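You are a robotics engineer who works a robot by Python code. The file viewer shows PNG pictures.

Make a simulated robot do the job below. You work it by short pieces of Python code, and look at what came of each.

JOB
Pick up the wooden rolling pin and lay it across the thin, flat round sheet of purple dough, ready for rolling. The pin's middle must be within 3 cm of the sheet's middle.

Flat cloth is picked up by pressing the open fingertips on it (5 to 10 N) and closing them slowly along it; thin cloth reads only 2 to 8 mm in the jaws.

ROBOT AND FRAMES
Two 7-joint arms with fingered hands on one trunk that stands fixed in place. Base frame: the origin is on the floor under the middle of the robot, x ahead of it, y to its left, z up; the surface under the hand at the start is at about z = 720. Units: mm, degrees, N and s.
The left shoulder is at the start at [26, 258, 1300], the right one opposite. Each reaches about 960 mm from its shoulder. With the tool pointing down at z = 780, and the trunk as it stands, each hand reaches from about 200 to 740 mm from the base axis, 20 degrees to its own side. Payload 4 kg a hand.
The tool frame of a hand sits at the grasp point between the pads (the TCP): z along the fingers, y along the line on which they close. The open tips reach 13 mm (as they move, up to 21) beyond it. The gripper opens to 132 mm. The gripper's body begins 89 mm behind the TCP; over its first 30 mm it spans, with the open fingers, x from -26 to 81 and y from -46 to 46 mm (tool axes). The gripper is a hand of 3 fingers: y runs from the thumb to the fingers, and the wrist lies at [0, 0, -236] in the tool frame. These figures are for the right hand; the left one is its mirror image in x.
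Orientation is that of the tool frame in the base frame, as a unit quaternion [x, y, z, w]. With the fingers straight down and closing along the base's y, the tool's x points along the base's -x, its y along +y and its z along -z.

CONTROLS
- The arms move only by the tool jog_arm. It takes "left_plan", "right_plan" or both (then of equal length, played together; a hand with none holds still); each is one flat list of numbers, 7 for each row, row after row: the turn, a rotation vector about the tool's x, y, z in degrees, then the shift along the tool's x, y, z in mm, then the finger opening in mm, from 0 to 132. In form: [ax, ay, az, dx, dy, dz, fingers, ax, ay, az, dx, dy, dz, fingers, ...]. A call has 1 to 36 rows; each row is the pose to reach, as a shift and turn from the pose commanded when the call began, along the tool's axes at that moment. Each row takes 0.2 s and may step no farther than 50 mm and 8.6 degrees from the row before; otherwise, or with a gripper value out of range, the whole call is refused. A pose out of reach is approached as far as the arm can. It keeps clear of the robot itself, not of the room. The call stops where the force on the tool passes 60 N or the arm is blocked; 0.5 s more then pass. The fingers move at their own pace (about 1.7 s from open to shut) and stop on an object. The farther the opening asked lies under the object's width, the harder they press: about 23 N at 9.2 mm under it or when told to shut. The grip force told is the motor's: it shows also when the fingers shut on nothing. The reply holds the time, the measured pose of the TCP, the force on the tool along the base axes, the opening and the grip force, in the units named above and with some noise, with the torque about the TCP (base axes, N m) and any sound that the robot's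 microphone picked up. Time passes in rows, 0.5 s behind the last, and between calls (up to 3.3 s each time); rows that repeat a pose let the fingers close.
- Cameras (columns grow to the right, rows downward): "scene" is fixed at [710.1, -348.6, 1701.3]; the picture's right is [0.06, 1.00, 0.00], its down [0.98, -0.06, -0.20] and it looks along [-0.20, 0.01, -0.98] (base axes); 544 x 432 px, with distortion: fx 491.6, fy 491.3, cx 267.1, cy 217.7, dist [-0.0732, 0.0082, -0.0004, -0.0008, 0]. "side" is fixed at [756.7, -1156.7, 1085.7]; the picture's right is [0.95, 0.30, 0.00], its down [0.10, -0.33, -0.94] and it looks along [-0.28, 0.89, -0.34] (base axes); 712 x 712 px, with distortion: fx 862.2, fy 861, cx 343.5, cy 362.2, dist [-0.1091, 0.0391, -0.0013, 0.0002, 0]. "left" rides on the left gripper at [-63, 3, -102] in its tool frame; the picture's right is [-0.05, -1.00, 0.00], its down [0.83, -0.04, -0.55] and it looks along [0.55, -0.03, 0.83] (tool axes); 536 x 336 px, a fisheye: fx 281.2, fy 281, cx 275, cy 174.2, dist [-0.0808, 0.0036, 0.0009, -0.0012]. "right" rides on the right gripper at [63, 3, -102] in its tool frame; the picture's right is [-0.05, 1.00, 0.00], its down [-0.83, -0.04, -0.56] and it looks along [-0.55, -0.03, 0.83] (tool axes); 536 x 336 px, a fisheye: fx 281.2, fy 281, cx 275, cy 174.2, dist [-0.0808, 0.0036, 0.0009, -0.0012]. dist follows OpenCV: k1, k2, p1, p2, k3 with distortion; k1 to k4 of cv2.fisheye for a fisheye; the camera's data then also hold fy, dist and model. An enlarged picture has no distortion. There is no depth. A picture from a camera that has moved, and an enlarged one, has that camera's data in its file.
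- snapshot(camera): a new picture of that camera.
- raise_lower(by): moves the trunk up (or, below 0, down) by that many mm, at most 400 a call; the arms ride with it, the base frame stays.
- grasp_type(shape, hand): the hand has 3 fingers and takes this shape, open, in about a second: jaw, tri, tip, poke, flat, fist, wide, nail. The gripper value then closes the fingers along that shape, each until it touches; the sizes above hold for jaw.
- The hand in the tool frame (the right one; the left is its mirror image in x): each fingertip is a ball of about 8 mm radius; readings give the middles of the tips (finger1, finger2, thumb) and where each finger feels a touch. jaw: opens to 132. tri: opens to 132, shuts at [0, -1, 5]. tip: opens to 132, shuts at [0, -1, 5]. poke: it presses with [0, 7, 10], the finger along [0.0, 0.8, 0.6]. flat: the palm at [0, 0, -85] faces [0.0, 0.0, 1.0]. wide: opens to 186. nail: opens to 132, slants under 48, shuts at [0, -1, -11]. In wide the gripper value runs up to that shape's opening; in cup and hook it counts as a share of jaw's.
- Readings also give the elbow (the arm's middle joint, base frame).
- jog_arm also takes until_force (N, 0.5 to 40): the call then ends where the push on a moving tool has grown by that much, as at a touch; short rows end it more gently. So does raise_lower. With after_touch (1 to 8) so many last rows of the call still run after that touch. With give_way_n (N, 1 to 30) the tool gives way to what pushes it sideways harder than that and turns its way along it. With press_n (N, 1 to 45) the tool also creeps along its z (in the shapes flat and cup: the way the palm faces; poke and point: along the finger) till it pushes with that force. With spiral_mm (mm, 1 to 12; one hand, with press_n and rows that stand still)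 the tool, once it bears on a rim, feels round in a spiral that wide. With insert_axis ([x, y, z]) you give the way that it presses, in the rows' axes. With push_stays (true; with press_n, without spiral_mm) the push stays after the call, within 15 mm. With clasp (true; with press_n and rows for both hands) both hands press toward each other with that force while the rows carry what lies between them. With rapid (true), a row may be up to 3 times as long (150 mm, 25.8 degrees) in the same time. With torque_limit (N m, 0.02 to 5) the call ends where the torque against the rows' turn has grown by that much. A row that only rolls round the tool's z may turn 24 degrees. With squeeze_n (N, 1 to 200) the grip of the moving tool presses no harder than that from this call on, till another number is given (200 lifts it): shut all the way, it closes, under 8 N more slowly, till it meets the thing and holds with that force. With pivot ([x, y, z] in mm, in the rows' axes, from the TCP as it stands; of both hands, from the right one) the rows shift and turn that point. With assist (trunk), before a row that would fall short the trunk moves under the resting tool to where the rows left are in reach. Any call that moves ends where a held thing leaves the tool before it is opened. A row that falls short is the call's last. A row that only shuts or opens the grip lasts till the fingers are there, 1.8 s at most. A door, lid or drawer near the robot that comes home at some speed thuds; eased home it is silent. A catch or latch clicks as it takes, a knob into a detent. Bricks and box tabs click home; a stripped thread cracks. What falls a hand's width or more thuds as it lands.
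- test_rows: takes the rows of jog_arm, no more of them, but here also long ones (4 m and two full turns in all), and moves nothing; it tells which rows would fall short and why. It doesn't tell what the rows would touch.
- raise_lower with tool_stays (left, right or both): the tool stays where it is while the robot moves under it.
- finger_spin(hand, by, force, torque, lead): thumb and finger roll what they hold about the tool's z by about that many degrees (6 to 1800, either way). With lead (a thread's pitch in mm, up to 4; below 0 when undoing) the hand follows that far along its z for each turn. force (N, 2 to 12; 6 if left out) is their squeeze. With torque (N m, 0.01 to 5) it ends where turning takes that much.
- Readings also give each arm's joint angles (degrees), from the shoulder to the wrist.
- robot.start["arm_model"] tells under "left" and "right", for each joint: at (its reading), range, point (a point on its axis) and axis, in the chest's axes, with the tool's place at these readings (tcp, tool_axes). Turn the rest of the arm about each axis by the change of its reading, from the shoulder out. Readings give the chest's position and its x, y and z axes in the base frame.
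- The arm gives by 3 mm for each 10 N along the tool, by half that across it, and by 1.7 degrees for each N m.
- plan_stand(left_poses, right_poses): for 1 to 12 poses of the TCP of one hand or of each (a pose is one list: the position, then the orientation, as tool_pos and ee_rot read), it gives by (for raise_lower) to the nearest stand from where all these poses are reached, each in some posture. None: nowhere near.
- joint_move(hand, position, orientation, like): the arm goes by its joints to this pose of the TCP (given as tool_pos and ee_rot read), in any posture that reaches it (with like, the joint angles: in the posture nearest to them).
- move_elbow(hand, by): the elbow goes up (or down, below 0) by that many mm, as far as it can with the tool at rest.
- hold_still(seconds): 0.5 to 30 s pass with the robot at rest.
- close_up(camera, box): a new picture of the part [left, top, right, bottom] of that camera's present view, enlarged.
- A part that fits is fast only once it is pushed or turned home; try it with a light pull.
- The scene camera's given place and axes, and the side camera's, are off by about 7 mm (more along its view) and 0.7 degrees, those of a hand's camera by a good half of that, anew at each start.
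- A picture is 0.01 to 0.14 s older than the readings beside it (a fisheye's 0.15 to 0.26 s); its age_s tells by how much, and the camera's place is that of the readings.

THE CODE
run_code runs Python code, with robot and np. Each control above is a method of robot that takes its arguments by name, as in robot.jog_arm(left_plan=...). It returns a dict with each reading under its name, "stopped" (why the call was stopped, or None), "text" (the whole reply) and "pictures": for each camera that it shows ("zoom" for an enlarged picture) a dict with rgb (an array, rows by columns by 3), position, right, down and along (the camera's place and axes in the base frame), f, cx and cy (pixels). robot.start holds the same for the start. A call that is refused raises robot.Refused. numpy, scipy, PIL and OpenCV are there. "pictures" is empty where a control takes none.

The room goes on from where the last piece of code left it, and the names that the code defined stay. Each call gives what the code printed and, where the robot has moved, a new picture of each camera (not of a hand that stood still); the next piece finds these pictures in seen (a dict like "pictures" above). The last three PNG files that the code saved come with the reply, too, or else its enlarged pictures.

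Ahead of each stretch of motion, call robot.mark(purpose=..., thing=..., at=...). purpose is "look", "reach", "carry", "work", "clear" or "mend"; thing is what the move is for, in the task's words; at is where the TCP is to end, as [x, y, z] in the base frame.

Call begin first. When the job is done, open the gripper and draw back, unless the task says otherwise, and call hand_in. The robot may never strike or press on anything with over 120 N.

Request:
begin()

```text
The code runs in /workdir/runs/start0.
time_s: 0.0
left_tool_pos: [489.1, -24.2, 967.7]
left_ee_rot: [0.0, 1.0, 0.001, -0.002]
left_ft_force: [1.4, -0.5, 0.2]
left_ft_torque: [-0.01, -0.01, 0.03]
left_finger_gap: 131.7
left_gripper_force: 0.0
left_shape: jaw
left_fingertips: [[-12.6, 73.9, 5.6], [12.3, 74.4, 4.9], [-0.3, -75.1, 3.7]]
left_joint angles: [46.8, 5.7, -56.7, 98.9, 43.3, -115.3, 157.9]
left_elbow: [274.4, 269.2, 1065.3]
right_tool_pos: [465.5, -523.2, 961.7]
right_ee_rot: [0.0, 1.0, 0.001, -0.001]
right_ft_force: [-0.9, -0.2, 0.3]
right_ft_torque: [-0.01, 0.0, 0.01]
right_finger_gap: 131.9
right_gripper_force: 0.1
right_shape: jaw
right_fingertips: [[12.5, 73.3, 5.2], [-11.5, 74.1, 5.5], [-0.9, -75.4, 4.0]]
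right_joint angles: [20.2, 69.4, -13.8, 87.7, -109.9, 93.6, 92.6]
right_elbow: [93.9, -573.4, 1190.4]
trunk travel left (down, up): [-327.0, 135.0]
chest position: [-8.7, -3.4, 1300.6]
chest axes: [[0.9987, 0.0003, -0.0509], [-0.0002, 1.0, 0.0022], [0.0509, -0.0022, 0.9987]]
at 0 s; pictures: scene, right, left, side
```

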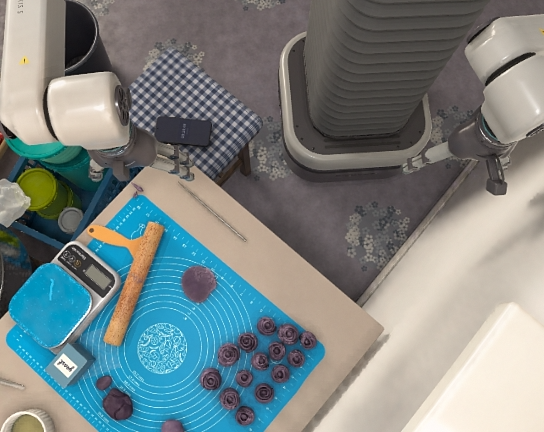

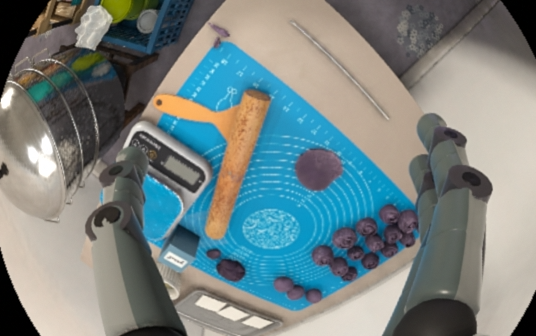

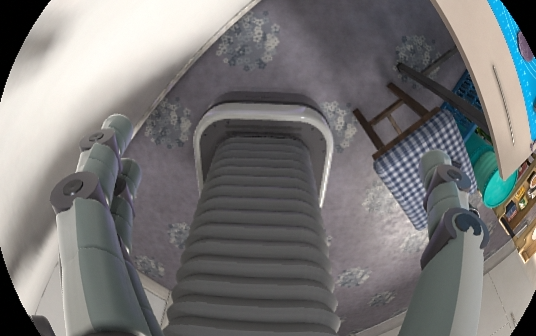

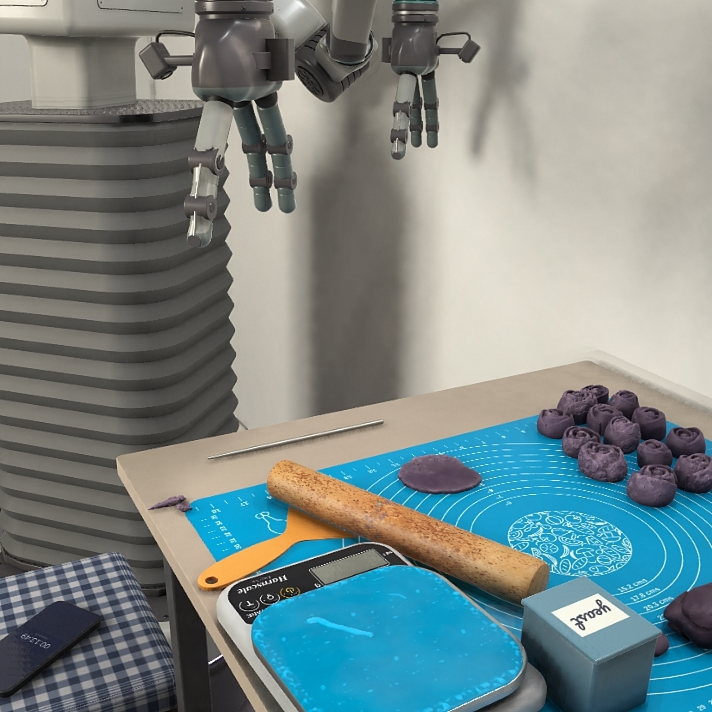

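```python
import numpy as np, cv2
from PIL import Image
print(robot.start.keys())
for k,p in robot.start['pictures'].items():
    print(k,{a:(b if a!='rgb' else b.shape) for a,b in p.items()})
z1=robot.close_up(camera='scene',box=[60,190,240,370])
z2=robot.close_up(camera='side',box=[180,380,600,680])
z3=robot.close_up(camera='right',box=[140,60,370,270])
for z in (z1,z2,z3):
    p=z['pictures']['zoom']; print({a:(b if a!='rgb' else b.shape) for a,b in p.items()})
```

```text
dict_keys(['stopped', 'text', 'time_s', 'left_tool_pos', 'left_ee_rot', 'left_ft_force', 'left_ft_torque', 'left_finger_gap', 'left_gripper_force', 'left_shape', 'left_fingertips', 'left_joint angles', 'left_elbow', 'right_tool_pos', 'right_ee_rot', 'right_ft_force', 'right_ft_torque', 'right_finger_gap', 'right_gripper_force', 'right_shape', 'right_fingertips', 'right_joint angles', 'right_elbow', 'trunk travel left (down, up)', 'chest position', 'chest axes', 'pictures', 'arm_model'])
scene {'position': array([ 710.1, -348.6, 1701.3]), 'right': array([0.0624, 0.998 , 0.    ]), 'down': array([ 0.9775, -0.0611, -0.202 ]), 'along': array([-0.2016,  0.0126, -0.9794]), 'f': 491.6, 'cx': 267.1, 'cy': 217.7, 'fy': 491.3, 'dist': array([-0.0732,  0.0082, -0.0004, -0.0008,  0.    ]), 'model': 'radial', 'age_s': 0.071, 'rgb': (432, 544, 3)}
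right {'position': array([ 403.7, -519.3, 1063.4]), 'right': array([0.0506, 0.9987, 0.002 ]), 'down': array([ 0.8322, -0.0433,  0.5529]), 'along': array([ 0.5522, -0.0263, -0.8333]), 'f': 281.2, 'cx': 275.0, 'cy': 174.2, 'fy': 281.0, 'dist': array([-0.0808,  0.0036,  0.0009, -0.0012]), 'model': 'fisheye', 'age_s': 0.216, 'rgb': (336, 536, 3)}
left {'position': array([ 551.4,  -21.6, 1070.1]), 'right': array([ 0.052 , -0.9986, -0.0017]), 'down': array([-0.8306, -0.0441,  0.5552]), 'along': array([-0.5545, -0.0275, -0.8318]), 'f': 281.2, 'cx': 275.0, 'cy': 174.2, 'fy': 281.0, 'dist': array([-0.0808,  0.0036,  0.0009, -0.0012]), 'model': 'fisheye', 'age_s': 0.215, 'rgb': (336, 536, 3)}
side {'position': array([  756.7, -1156.7,  1085.7]), 'right': array([0.9532, 0.3022, 0.    ]), 'down': array([ 0.1042, -0.3288, -0.9386]), 'along': array([-0.2836,  0.8947, -0.345 ]), 'f': 862.2, 'cx': 343.5, 'cy': 362.2, 'fy': 861.0, 'dist': array([-0.1091,  0.0391, -0.0013,  0.0002,  0.    ]), 'model': 'radial', 'age_s': 0.115, 'rgb': (712, 712, 3)}
{'position': array([ 710.1, -348.6, 1701.3]), 'right': array([0.0624, 0.998 , 0.    ]), 'down': array([ 0.9775, -0.0611, -0.202 ]), 'along': array([-0.2016,  0.0126, -0.9794]), 'f': 1165.0, 'cx': 554.3, 'cy': 66.4, 'age_s': 0.071, 'rgb': (435, 544, 3)}
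{'position': array([  756.7, -1156.7,  1085.7]), 'right': array([0.9532, 0.3022, 0.    ]), 'down': array([ 0.1042, -0.3288, -0.9386]), 'along': array([-0.2836,  0.8947, -0.345 ]), 'f': 1428.7, 'cx': 276.3, 'cy': 72.1, 'age_s': 0.115, 'rgb': (712, 712, 3)}
{'position': array([ 403.7, -519.3, 1063.4]), 'right': array([0.0506, 0.9987, 0.002 ]), 'down': array([ 0.8322, -0.0433,  0.5529]), 'along': array([ 0.5522, -0.0263, -0.8333]), 'f': 555.4, 'cx': 322.6, 'cy': 293.0, 'age_s': 0.216, 'rgb': (536, 536, 3)}
at 0 s; pictures: 002_zoom.png, 003_zoom.png, 004_zoom.png
```

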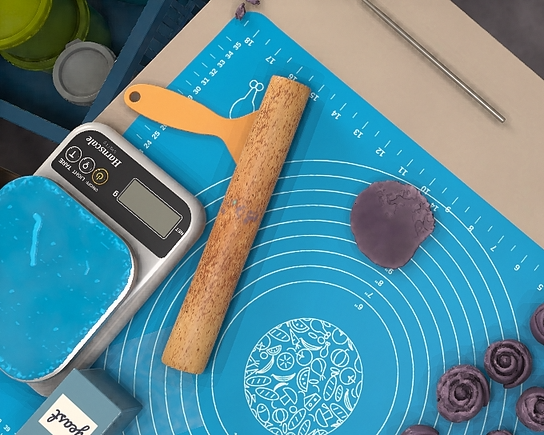

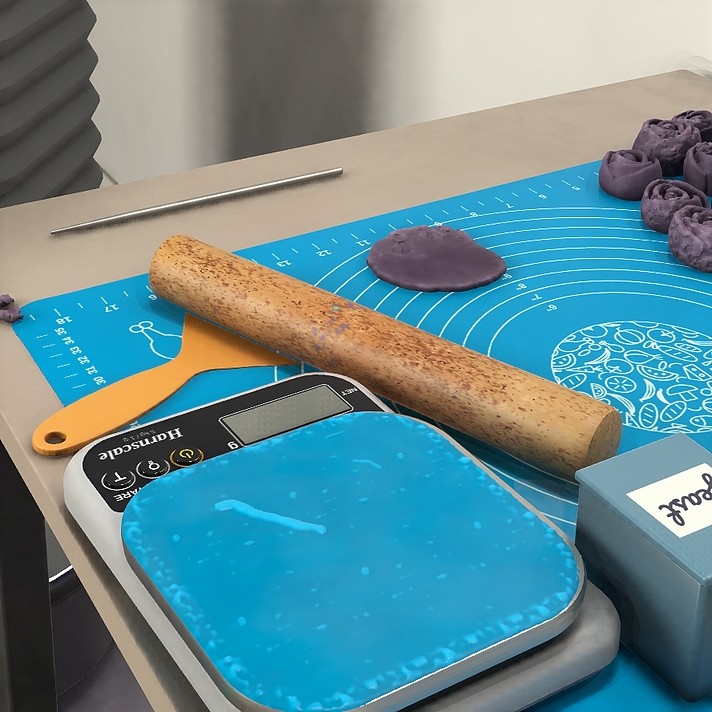

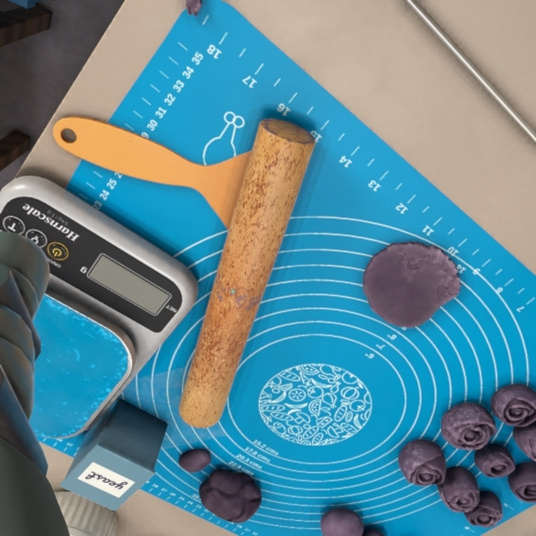

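```python
Z={'scene':z1['pictures']['zoom'],'side':z2['pictures']['zoom'],'right':z3['pictures']['zoom']}
def ray(p,u,v):
    d=p['along']+p['right']*(u-p['cx'])/p['f']+p['down']*(v-p['cy'])/p['f']
    return np.array(p['position'],float),d/np.linalg.norm(d)
def onz(p,u,v,z):
    o,d=ray(p,u,v); return o+d*(z-o[2])/d[2]
def tri(obs):
    A=np.zeros((3,3));b=np.zeros(3);R=[]
    for p,u,v in obs:
        o,d=ray(p,u,v);M=np.eye(3)-np.outer(d,d);A+=M;b+=M@o;R.append((o,M))
    x=np.linalg.solve(A,b)
    return x.round(1),[round(float(np.linalg.norm(M@(x-o))),1) for o,M in R]
def proj(p,X):
    d=np.array(X)-p['position']; z=d@p['along']
    return np.array([p['cx']+p['f']*(d@p['right'])/z,p['cy']+p['f']*(d@p['down'])/z])
S,D,Rr=Z['scene'],Z['side'],Z['right']
print('hole',tri([(S,134,96),(D,55,438),(Rr,68,134)]))
print('dough',tri([(S,393,224),(D,437,259),(Rr,412,285)]))
print('pattern',tri([(S,304,378),(D,648,377),(Rr,316,404)]))
print('pin near end',tri([(S,290,80),(D,168,266),(Rr,287,131)]))
print('pin far end',tri([(S,183,367),(D,604,443),(Rr,201,415)]))
print('tare btn',tri([(S,74,154),(D,119,479),(Rr,13,226)]))
print('power btn',tri([(S,100,176),(D,187,456),(Rr,58,252)]))
for nm,pp in (('scene',[(S,393,224),(S,304,378),(S,134,96)]),('side',[(D,437,259),(D,648,377),(D,55,438)]),('right',[(Rr,412,285),(Rr,316,404),(Rr,68,134)])):
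    print(nm,[onz(*q,722).round(1) for q in pp])
for i,(c,b) in enumerate([('scene',[110,210,200,300]),('side',[240,430,420,570]),('side',[380,430,520,520])]):
    robot.close_up(camera=c,box=b)
```

```text
hole (array([ 508.2, -688. ,  723.3]), [8.1, 2.6, 7.5])
dough (array([ 630.6, -471.3,  722.8]), [8.3, 0.8, 8.0])
pattern (array([ 750.2, -548.7,  718.2]), [8.3, 2.5, 7.4])
pin near end (array([ 506.9, -551.5,  739.4]), [7.8, 0.7, 7.6])
pin far end (array([ 736.2, -641.5,  739.5]), [6.8, 2.0, 6.2])
tare btn (array([ 558.5, -731.2,  743.2]), [6.7, 2.8, 6.2])
power btn (array([ 578.4, -708.9,  743.3]), [7.0, 2.7, 6.5])
scene [array([ 634.2, -478.8,  722. ]), array([ 754.1, -555.3,  722. ]), array([ 511.9, -695.7,  722. ])]
side [array([ 630.2, -468.1,  722. ]), array([ 747.8, -554.3,  722. ]), array([ 505.3, -682.2,  722. ])]
right [array([ 626.3, -464.5,  722. ]), array([ 742.8, -541.4,  722. ]), array([ 503.7, -681.6,  722. ])]
at 0 s; pictures: 005_zoom.png, 006_zoom.png, 007_zoom.png
```

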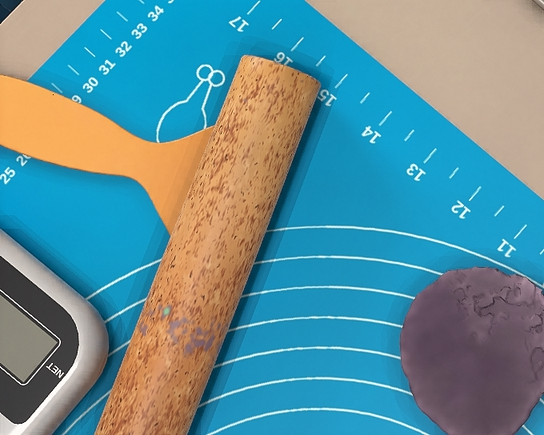

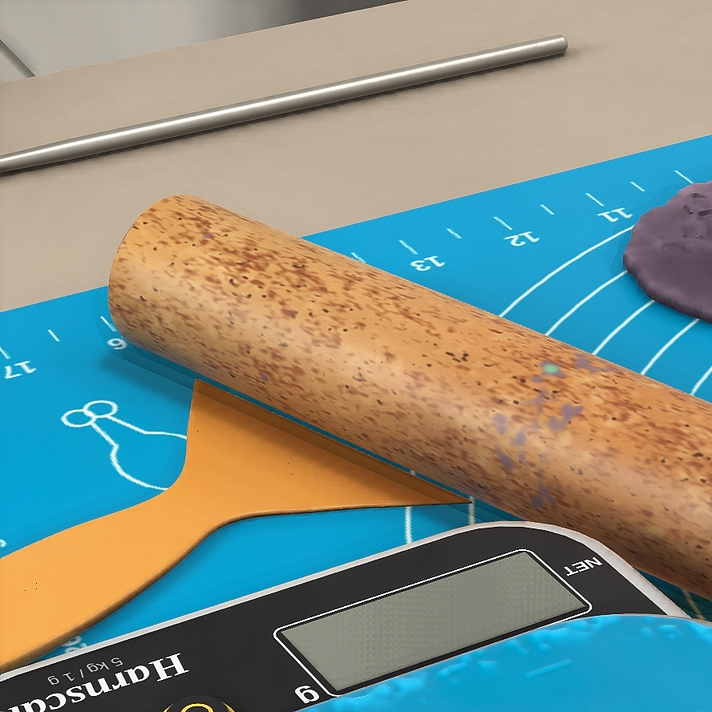

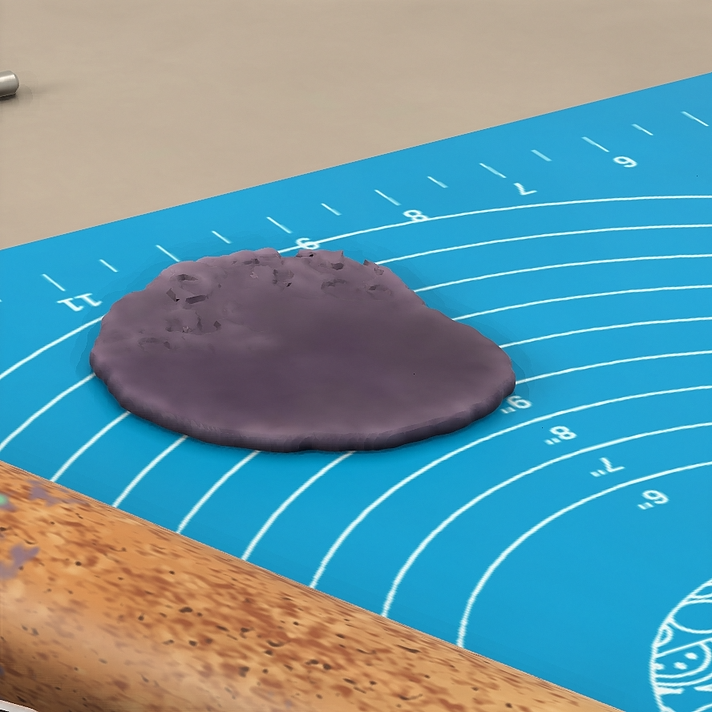

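```python
def projfull(p,X):
    X=np.asarray(X,float); d=X-p['position']
    c=np.stack([d@p['right'],d@p['down'],d@p['along']],-1)
    x=c[...,0]/c[...,2];y=c[...,1]/c[...,2]
    m=p.get('model')
    if m=='fisheye':
        r=np.hypot(c[...,0],c[...,1]);th=np.arctan2(r,c[...,2]);k=p['dist']
        td=th*(1+k[0]*th**2+k[1]*th**4+k[2]*th**6+k[3]*th**8)
        x=c[...,0]/np.maximum(r,1e-9)*td;y=c[...,1]/np.maximum(r,1e-9)*td
    elif m=='radial':
        k1,k2,p1,p2,k3=p['dist'];r2=x*x+y*y;s=1+k1*r2+k2*r2**2+k3*r2**3
        x,y=x*s+2*p1*x*y+p2*(r2+2*x*x),y*s+p1*(r2+2*y*y)+2*p2*x*y
    return np.stack([p['cx']+p['f']*x,p['cy']+p.get('fy',p['f'])*y],-1)
def ortho(p,z,x0,x1,y0,y1,s=2,grid=50):
    xs=np.arange(x0,x1,1/s);ys=np.arange(y0,y1,1/s)
    Y,X=np.meshgrid(ys,xs);uv=projfull(p,np.stack([X,Y,np.full_like(X,z)],-1)).astype(np.float32)
    im=cv2.remap(np.ascontiguousarray(p['rgb']),uv[...,0],uv[...,1],cv2.INTER_CUBIC)
    for x in range(int(np.ceil(x0/grid)*grid),x1,grid):
        r=int((x-x0)*s);cv2.line(im,(0,r),(im.shape[1],r),(255,255,0),1);cv2.putText(im,str(x),(2,r-2),0,0.4,(255,0,0),1)
    for y in range(int(np.ceil(y0/grid)*grid),y1,grid):
        c=int((y-y0)*s);cv2.line(im,(c,0),(c,im.shape[0]),(255,255,0),1);cv2.putText(im,str(y),(c+2,12),0,0.4,(255,0,0),1)
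    return im
zs=robot.close_up(camera='scene',box=[70,160,340,420])['pictures']['zoom']
zr=robot.close_up(camera='right',box=[130,10,430,310])['pictures']['zoom']
Image.fromarray(ortho(zr,722,420,850,-740,-290)).save('o_right.png')
Image.fromarray(ortho(zs,722,420,850,-750,-300)).save('o_scene.png')
Image.fromarray(ortho(Rr,740,490,760,-720,-500,s=3,grid=20)).save('o_right740.png')
```

```text
at 0 s; pictures: o_right.png, o_scene.png, o_right740.png
```

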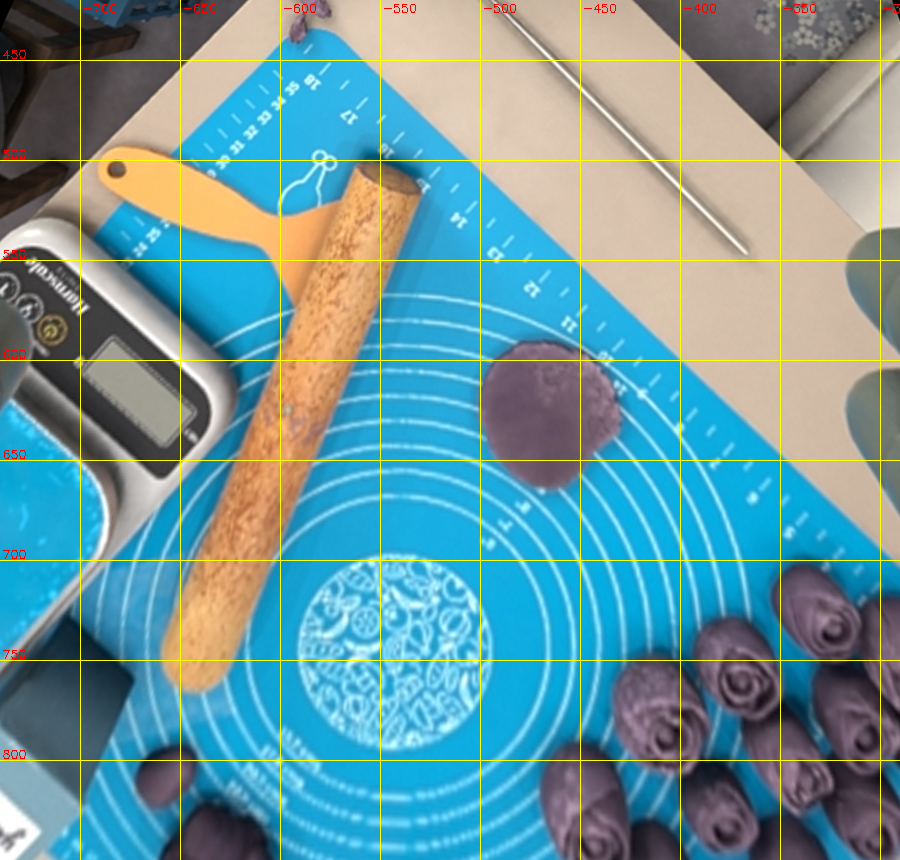

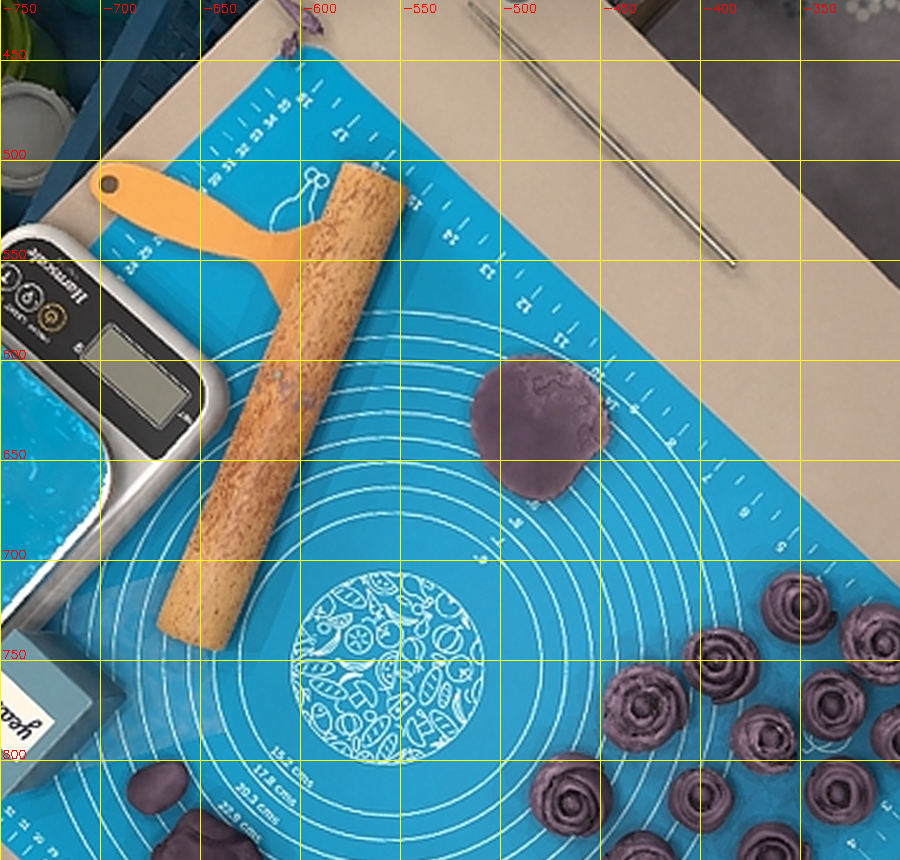

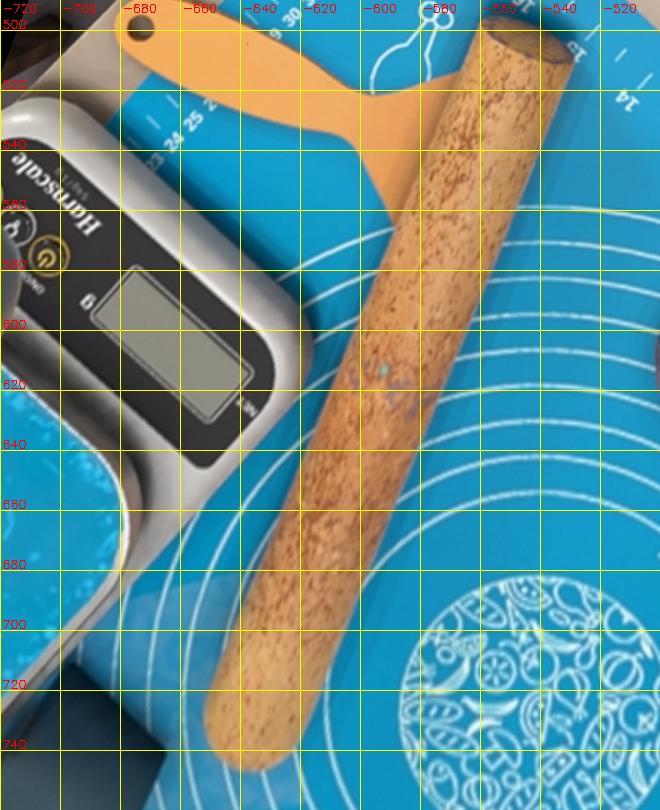

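```python
a=robot.close_up(camera='scene',box=[70,310,160,400])['pictures']['zoom']
b=robot.close_up(camera='side',box=[440,520,600,640])['pictures']['zoom']
c=robot.close_up(camera='right',box=[165,190,265,280])['pictures']['zoom']
```

```text
at 0 s; pictures: 010_zoom.png, 011_zoom.png, 012_zoom.png
```

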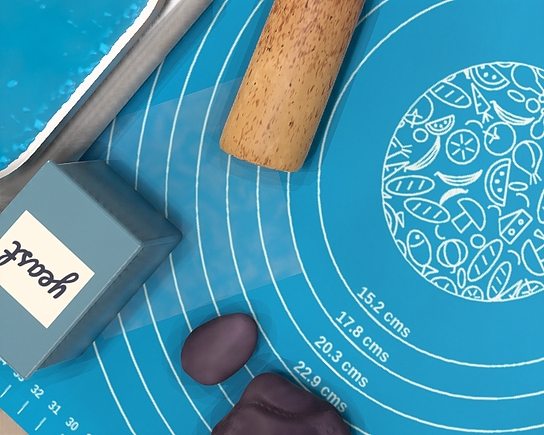

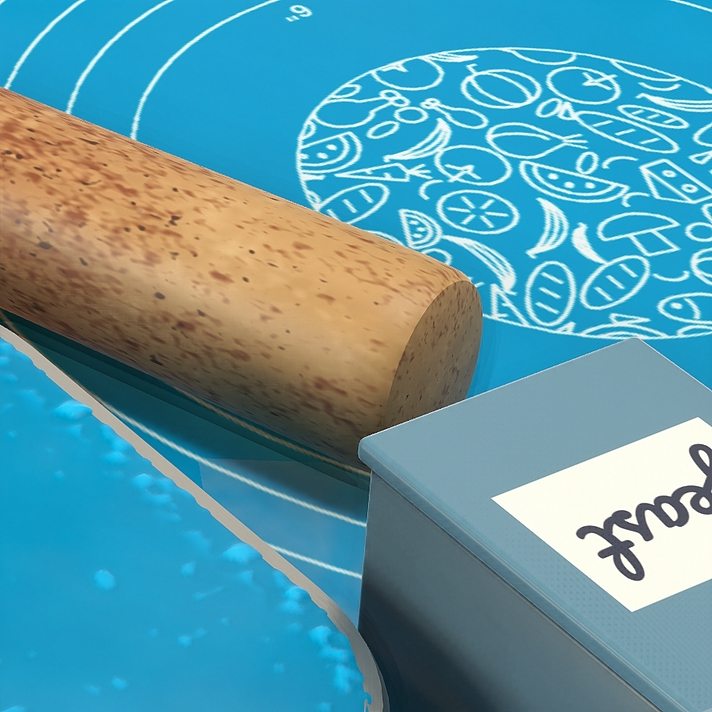

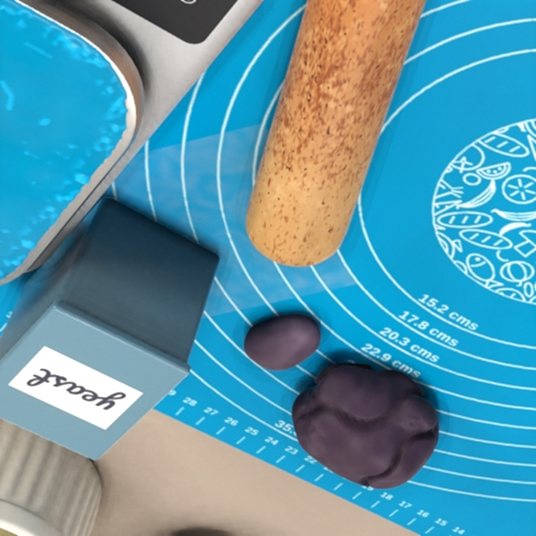

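```python
from scipy.spatial.transform import Rotation as Ro, Slerp
R0=Ro.from_quat([0,1,0,0])
def Ry(yaw): return Ro.from_euler('z',yaw,degrees=True)*R0
cmd={'p':np.array(robot.start['right_tool_pos'],float),'R':Ro.from_quat(robot.start['right_ee_rot'])}
def rows_of(poses):
    out=[]
    for p,R,g in poses:
        out+=list((cmd['R'].inv()*R).as_rotvec(degrees=True))+list(cmd['R'].inv().apply(np.array(p)-cmd['p']))+[float(g)]
    return [round(float(x),3) for x in out]
G=np.array([588.7,-578.3,748]); 
ang=np.radians(-5); P=np.array([626-32*np.cos(ang),-465-32*np.sin(ang),753])
poses=[(G+[0,0,70],Ry(-21.4),62),(G,Ry(-21.4),62),(G+[0,0,50],Ry(-21.4),62),(P+[0,0,45],Ry(-5),62),(P,Ry(-5),62),(P+[0,0,120],Ry(-5),62)]
print(robot.test_rows(right_plan=rows_of(poses))['text'])
print(robot.plan_stand(right_poses=[list(map(float,p))+list(map(float,R.as_quat())) for p,R,g in poses]))
print(robot.start['arm_model']['right'])
```

```text
every row is in reach
right fingertips at the last pose, as now bent (base frame): [[588.0, -386.0, 870.0], [612.0, -388.0, 870.0], [587.0, -536.0, 871.0]]
{'stopped': None, 'text': 'by: -200.0', 'by': -200.0, 'pictures': {}}
{'at': [20.17, 69.42, -13.82, 87.75, -109.91, 93.62, 92.64], 'range': [[-66.0, 170.0], [-23.0, 147.0], [-147.0, 147.0], [2.0, 144.0], [-164.0, 164.0], [-115.0, 115.0], [-172.0, 172.0]], 'point': [[36.3, -181.7, 1.2], [36.3, -255.3, 1.3], [48.7, -350.7, -32.0], [108.9, -570.8, -105.9], [229.7, -594.8, -102.7], [478.0, -517.8, -74.2], [480.8, -518.0, -129.1]], 'axis': [[-0.0001, -1.0, 0.0022], [-0.9377, -0.0007, -0.3474], [0.122, -0.9369, -0.3276], [-0.0919, -0.3393, 0.9362], [0.9923, 0.0472, 0.1145], [-0.0468, 0.9989, -0.0064], [0.0518, -0.0039, -0.9986]], 'slides': [False, False, False, False, False, False, False], 'tcp': [490.2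, -518.7, -310.2], 'tool_axes': [[-0.9987, -0.0009, -0.0518], [-0.0007, 1.0, -0.004], [0.0518, -0.0039, -0.9986]]}
at 0 s; pictures: scene, side
```

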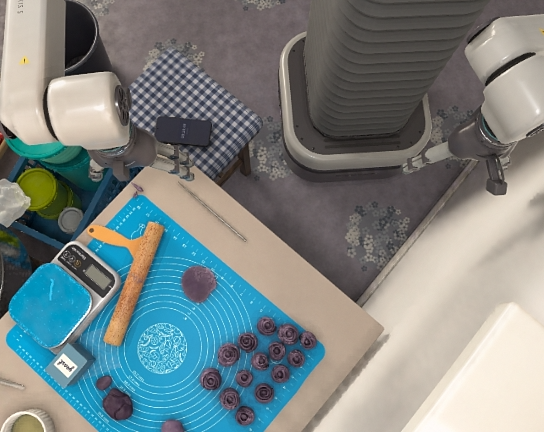

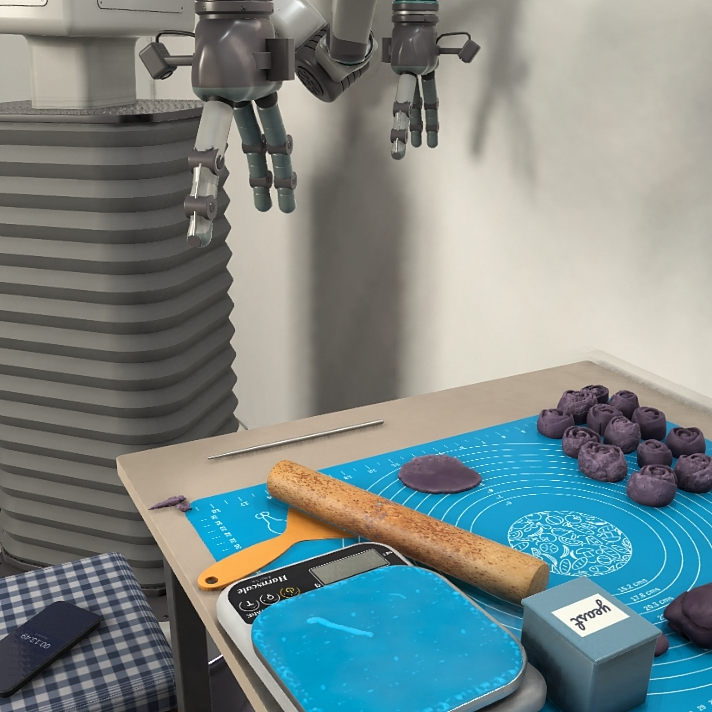

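```python
am=robot.start['arm_model']['right']
pt=np.array(am['point']);ax=np.array(am['axis']);q0=np.array(am['at'])
def fk(q):
    p=np.array(am['tcp'],float);Rm=np.array(am['tool_axes']).T
    for i in range(6,-1,-1):
        r=Ro.from_rotvec(ax[i]/np.linalg.norm(ax[i])*np.radians(q[i]-q0[i])).as_matrix()
        p=r@(p-pt[i])+pt[i];Rm=r@Rm
    return p,Rm
C=np.array(robot.start['chest axes']).T;c0=np.array(robot.start['chest position'])
for e in (2,10,20,30,40,50,60):
    q=q0.copy();q[3]=e;p,Rm=fk(q);w=p-236*Rm[:,2];print(e,np.linalg.norm(w-pt[1]).round(1))
for dz in (0,-50,-100,-150,-200):
    print(dz,[np.linalg.norm(X+[0,0,236]-(c0+C@pt[1]+[0,0,dz])).round(1) for X in (G,P)])
```

```text
2 714.8
10 712.6
20 704.9
30 691.8
40 673.5
50 650.1
60 621.8
0 [np.float64(718.6), np.float64(677.3)]
-50 [np.float64(698.1), np.float64(655.9)]
-100 [np.float64(680.7), np.float64(637.6)]
-150 [np.float64(666.6), np.float64(622.9)]
-200 [np.float64(655.9), np.float64(612.0)]
at 0 s; pictures: none, as the robot has not moved
```

```python
def show(r):
    print(r['stopped'],{k:r[k] for k in r if k.startswith('right_') or k in('chest position','left_ft_force','left_tool_pos')})
    for l in r['text'].splitlines():
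        if not l.startswith(('left_','right_','chest','trunk')): print('  >',l)
def mj(t): return t**3*(10-15*t+6*t*t)
def ease(t): return 0.5-0.5*np.cos(np.pi*t)
def go(poses,**kw):
    r=robot.jog_arm(right_plan=rows_of(poses),**kw)
    if r['stopped'] is None: cmd['p']=np.array(poses[-1][0],float);cmd['R']=poses[-1][1]
    show(r);return r
def bez(pts,t):
    pts=[np.array(p,float) for p in pts]
    while len(pts)>1: pts=[a*(1-t)+b*t for a,b in zip(pts[:-1],pts[1:])]
    return pts[0]
pre=G+[0,0,55]
robot.mark(purpose='reach',thing='wooden rolling pin',at=[float(x) for x in pre])
r=robot.raise_lower(by=-110);show(r)
assert r['stopped'] is None
cmd['p']=np.array(r['right_tool_pos'],float);cmd['R']=Ro.from_quat(r['right_ee_rot'])
p0=cmd['p'].copy();sl=Slerp([0,1],Ro.concatenate([cmd['R'],Ry(-21.4)]))
N=8
poses=[(bez([p0,[pre[0],pre[1],p0[2]-5],pre],ease(i/N)),sl(ease(i/N)),62) for i in range(1,N+1)]
r=go(poses)
```

```text
the arm was blocked (no touch is felt); the commanded pose is now the measured one {'left_tool_pos': [489.3, -24.9, 910.4], 'left_ft_force': [-0.4, -0.3, 0.7], 'right_tool_pos': [466.3, -522.9, 904.3], 'right_ee_rot': [0.0, 1.0, 0.0, -0.005], 'right_ft_force': [-0.3, 0.3, 0.7], 'right_ft_torque': [0.0, 0.0, 0.01], 'right_finger_gap': 131.9, 'right_gripper_force': 0.0, 'right_shape': 'jaw', 'right_fingertips': [[12.5, 73.3, 5.2], [-11.5, 74.1, 5.5], [-0.9, -75.4, 4.0]], 'right_joint angles': [22.5, 74.6, -20.4, 89.0, -104.6, 88.1, 94.3], 'right_elbow': [96.7, -582.5, 1169.6], 'chest position': [1.7, -2.1, 1255.6]}
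  > time_s: 1.4
  > the left forearm leant on something, up to 32 N
  > stops so far: 1
  > stopped: the arm was blocked (no touch is felt); the commanded pose is now the measured one
Traceback (most recent call last):
  File "code7", line 19, in <module>
    assert r['stopped'] is None
           ^^^^^^^^^^^^^^^^^^^^
AssertionError
at 1 s; pictures: scene, right, left, side
```

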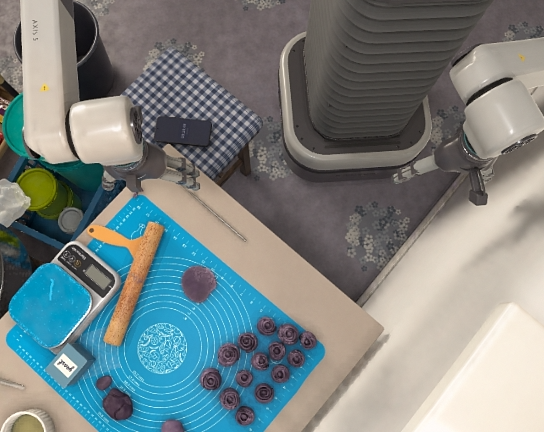

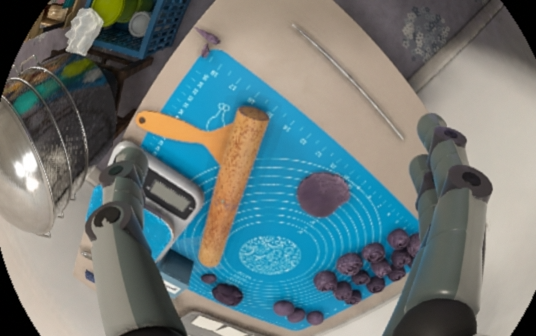

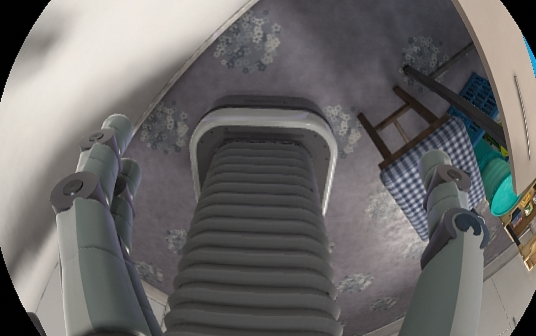

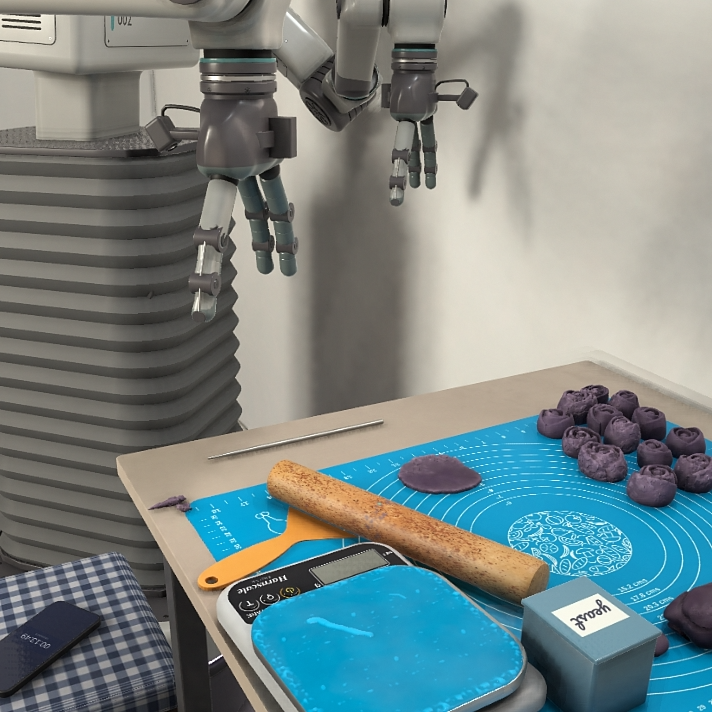

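```python
print(r['text'])
a=robot.close_up(camera='scene',box=[384,0,544,200])['pictures']['zoom']
b=robot.close_up(camera='side',box=[250,0,520,230])['pictures']['zoom']
c=robot.snapshot(camera='left')
print(c['text'])
sc=seen['scene']
def rayfull(p,u,v):
    K=np.array([[p['f'],0,p['cx']],[0,p.get('fy',p['f']),p['cy']],[0,0,1.]])
    uv=np.array([[[u,v]]],float)
    if p.get('model')=='fisheye': n=cv2.fisheye.undistortPoints(uv,K,np.array(p['dist'],float))[0,0]
    elif p.get('model')=='radial': n=cv2.undistortPoints(uv,K,np.array(p['dist'],float))[0,0]
    else: n=[(u-p['cx'])/p['f'],(v-p['cy'])/p['f']]
    d=p['along']+p['right']*n[0]+p['down']*n[1];return np.array(p['position'],float),d/np.linalg.norm(d)
def onzf(p,u,v,z):
    o,d=rayfull(p,u,v);return (o+d*(z-o[2])/d[2]).round(0)
for uv in [(358,302),(410,240),(455,182)]: print('scene',onzf(sc,*uv,0))
for uv in [(250,5),(190,60),(140,125)]: print('left',onzf(seen['left'],*uv,0))
Image.fromarray(seen['left']['rgb']).resize((1072,672),Image.LANCZOS).save('l.png')
Image.fromarray(a['rgb']).save('a.png');Image.fromarray(b['rgb']).save('b.png')
```

```text
time_s: 1.4
left_tool_pos: [489.3, -24.9, 910.4]
left_ee_rot: [0.0, 1.0, 0.002, -0.003]
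left_ft_force: [-0.4, -0.3, 0.7]
left_ft_torque: [-0.01, 0.0, 0.0]
left_finger_gap: 131.7
left_gripper_force: 0.0
left_shape: jaw
left_fingertips: [[-12.6, 73.9, 5.6], [12.3, 74.4, 4.9], [-0.3, -75.1, 3.7]]
left_joint angles: [48.6, 7.3, -59.0, 100.7, 44.6, -114.1, 160.0]
left_elbow: [283.4, 272.4, 1016.9]
right_tool_pos: [466.3, -522.9, 904.3]
right_ee_rot: [0.0, 1.0, 0.0, -0.005]
right_ft_force: [-0.3, 0.3, 0.7]
right_ft_torque: [0.0, 0.0, 0.01]
right_finger_gap: 131.9
right_gripper_force: 0.0
right_shape: jaw
right_fingertips: [[12.5, 73.3, 5.2], [-11.5, 74.1, 5.5], [-0.9, -75.4, 4.0]]
right_joint angles: [22.5, 74.6, -20.4, 89.0, -104.6, 88.1, 94.3]
right_elbow: [96.7, -582.5, 1169.6]
the left forearm leant on something, up to 32 N
trunk travel left (down, up): [-281.0, 181.0]
chest position: [1.7, -2.1, 1255.6]
chest axes: [[0.9962, 0.0002, -0.0873], [0.0, 1.0, 0.002], [0.0873, -0.002, 0.9962]]
stops so far: 1
stopped: the arm was blocked (no touch is felt); the commanded pose is now the measured one
taken
scene [674. -34.   0.]
scene [472. 171.   0.]
scene [270. 363.   0.]
left [578.  71.   0.]
left [368. 290.   0.]
left [ 96. 543.   0.]
at 1 s; pictures: l.png, a.png, b.png
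```

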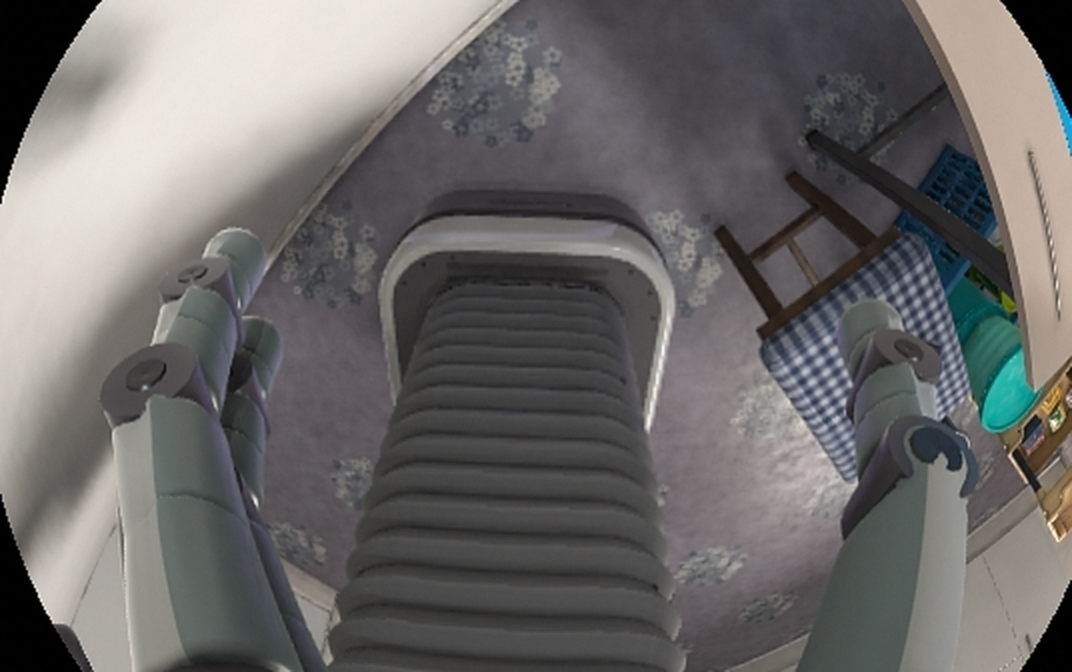

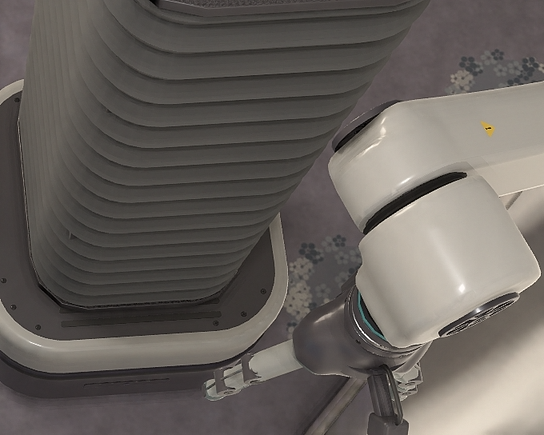

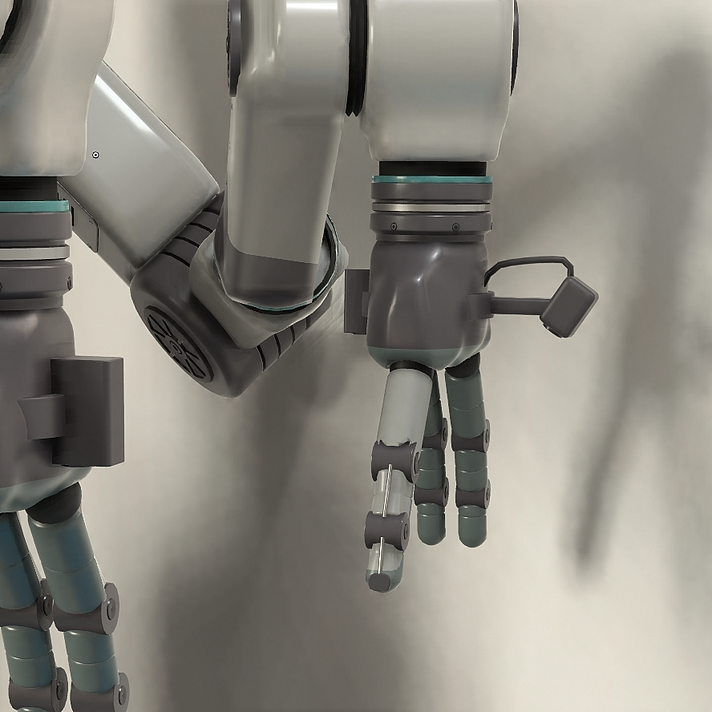

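```python
from scipy.optimize import least_squares
def model(side):
    am=robot.start['arm_model'][side];pt=np.array(am['point']);ax=np.array(am['axis']);q0=np.array(am['at'])
    def f(q):
        T=np.eye(4);pts=[]
        for i in range(7):
            pts.append(T[:3,:3]@pt[i]+T[:3,3])
            rr=Ro.from_rotvec(ax[i]/np.linalg.norm(ax[i])*np.radians(q[i]-q0[i])).as_matrix()
            A=np.eye(4);A[:3,:3]=rr;A[:3,3]=pt[i]-rr@pt[i];T=T@A
        return T[:3,:3]@np.array(am['tcp'])+T[:3,3],T[:3,:3]@np.array(am['tool_axes']).T,np.array(pts)
    return f,np.array(am['range'])
fl,rg=model('left')
C=np.array(r['chest axes']).T;c0=np.array(r['chest position']);ql=np.array(r['left_joint angles'])
p,Rm,pts=fl(ql);print((c0+C@p).round(),(pts@C.T+c0).round())
def ik(f,rg,q,dp):
    p0,Rm0,_=f(q);q=q.copy()
    for t in np.linspace(0.1,1,10):
        qq=q.copy()
        def res(x):
            p,Rm,_=f(x);return np.r_[p-p0-C.T@dp*t,Ro.from_matrix(Rm@np.linalg.inv(Rm0)).as_rotvec(degrees=True)*3,(x-qq)*0.05]
        q=least_squares(res,q,bounds=(rg[:,0],rg[:,1])).x
    return q
for dp in ([-45,-45,0],[-60,0,0],[0,-60,0],[-60,-30,-30],[-50,-50,-40],[-80,-30,-40],[-70,-70,-50]):
    q=ik(fl,rg,ql,np.array(dp,float));P_=(fl(q)[2]@C.T+c0);print(dp,q.round(),P_[3].round(),((P_[3:6,0]+P_[3:6,1])/1.414).round())
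print('now',(((pts@C.T+c0)[3:6,0]+(pts@C.T+c0)[3:6,1])/1.414).round())
RL=Ro.from_quat(r['left_ee_rot'])
for dp in ([-45,-45,0],[-50,-50,-40]):
    print(robot.test_rows(left_plan=[0,0,0]+[float(x) for x in RL.inv().apply(dp)]+[132])['text'])
```

```text
[486. -23. 913.] [[  38.  186. 1253.]
 [  38.  259. 1253.]
 [ 108.  272. 1180.]
 [ 285.  275. 1019.]
 [ 346.  172. 1046.]
 [ 486.  -23. 1149.]
 [ 486.  -23. 1094.]]
[-45, -45, 0] [  48.    4.  -64.  103.   44. -115.  167.] [ 280.  252. 1013.] [376. 332. 264.]
[-60, 0, 0] [  47.   12.  -64.  112.   48. -115.  169.] [ 275.  301. 1012.] [408. 361. 285.]
[0, -60, 0] [  51.   -1.  -62.   92.   44. -112.  162.] [ 295.  227. 1031.] [369. 334. 285.]
[-60, -30, -30] [  43.    6.  -64.  106.   40. -113.  166.] [259. 268. 994.] [373. 329. 264.]
[-50, -50, -40] [  44.    3.  -66.  100.   40. -111.  166.] [265. 251. 999.] [365. 321. 257.]
[-80, -30, -40] [  41.    7.  -66.  108.   39. -113.  168.] [249. 273. 985.] [369. 321. 250.]
[-70, -70, -50] [  43.    2.  -68.  100.   39. -110.  168.] [258. 239. 993.] [351. 303. 229.]
now [396. 366. 328.]
every row is in reach
left fingertips at the last pose, as now bent (base frame): [[455.0, 5.0, 906.0], [431.0, 5.0, 906.0], [443.0, -144.0, 907.0]]
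every row is in reach
left fingertips at the last pose, as now bent (base frame): [[450.0, 0.0, 866.0], [426.0, 0.0, 866.0], [438.0, -149.0, 867.0]]
at 1 s; pictures: scene, side
```

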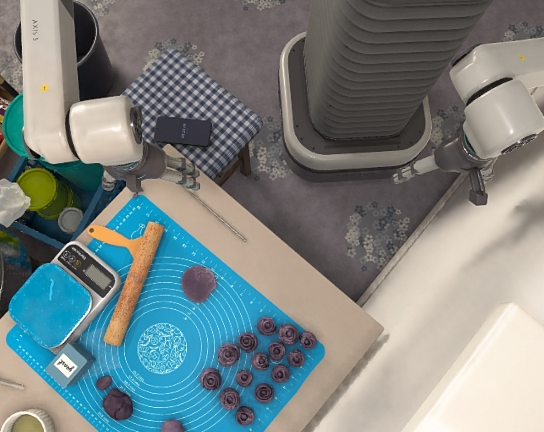

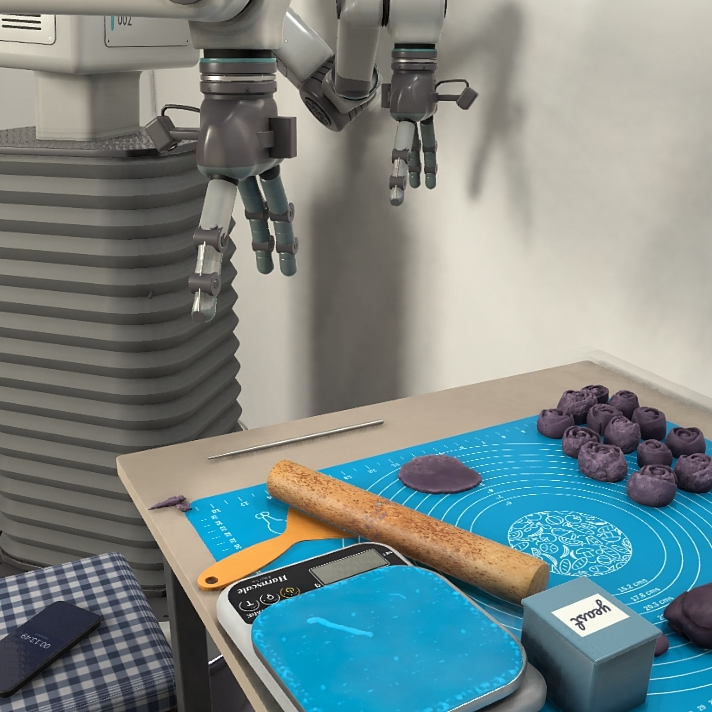

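```python
dp=np.array([-25,-85,-35.])
q=ik(fl,rg,ql,dp);P_=(fl(q)[2]@C.T+c0);print(q.round(),P_[3].round(),((P_[3:6,0]+P_[3:6,1])/1.414).round())
robot.mark(purpose='mend',thing='left elbow off the wall',at=[float(x) for x in np.array(r['left_tool_pos'])+dp])
N=5;rows=[]
for i in range(1,N+1): rows+=[0,0,0]+[float(x) for x in RL.inv().apply(dp*ease(i/N))]+[132]
r=robot.jog_arm(left_plan=rows);print(r['text'])
```

```text
[  49.   -3.  -66.   91.   41. -109.  164.] [ 281.  215. 1018.] [351. 310. 250.]
time_s: 3.4
left_tool_pos: [464.2, -107.9, 877.0]
left_ee_rot: [0.0, 1.0, 0.002, -0.003]
left_ft_force: [-0.4, 1.1, 0.3]
left_ft_torque: [0.01, 0.01, -0.01]
left_finger_gap: 131.7
left_gripper_force: 0.1
left_shape: jaw
left_fingertips: [[-12.6, 73.9, 5.6], [12.3, 74.4, 4.9], [-0.3, -75.1, 3.7]]
left_joint angles: [48.5, -2.3, -65.6, 91.4, 40.8, -109.3, 164.2]
left_elbow: [281.5, 216.8, 1016.1]
right_tool_pos: [466.0, -523.1, 904.1]
right_ee_rot: [0.0, 1.0, 0.0, -0.005]
right_ft_force: [-0.1, 0.6, 1.0]
right_ft_torque: [0.02, -0.02, 0.02]
right_finger_gap: 131.9
right_gripper_force: 0.1
right_shape: jaw
right_fingertips: [[12.5, 73.3, 5.2], [-11.5, 74.1, 5.5], [-0.9, -75.4, 4.0]]
right_joint angles: [22.5, 74.8, -20.2, 89.2, -104.5, 88.2, 94.4]
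right_elbow: [96.9, -583.7, 1165.9]
left joints allow a turn about the tool's z of: [350.0, -20.0]
trunk travel left (down, up): [-281.0, 181.0]
chest position: [3.5, -3.4, 1253.5]
chest axes: [[0.9961, 0.0002, -0.0885], [0.0, 1.0, 0.0026], [0.0885, -0.0026, 0.9961]]
stops so far: 1
at 3 s; pictures: scene, left, side
```

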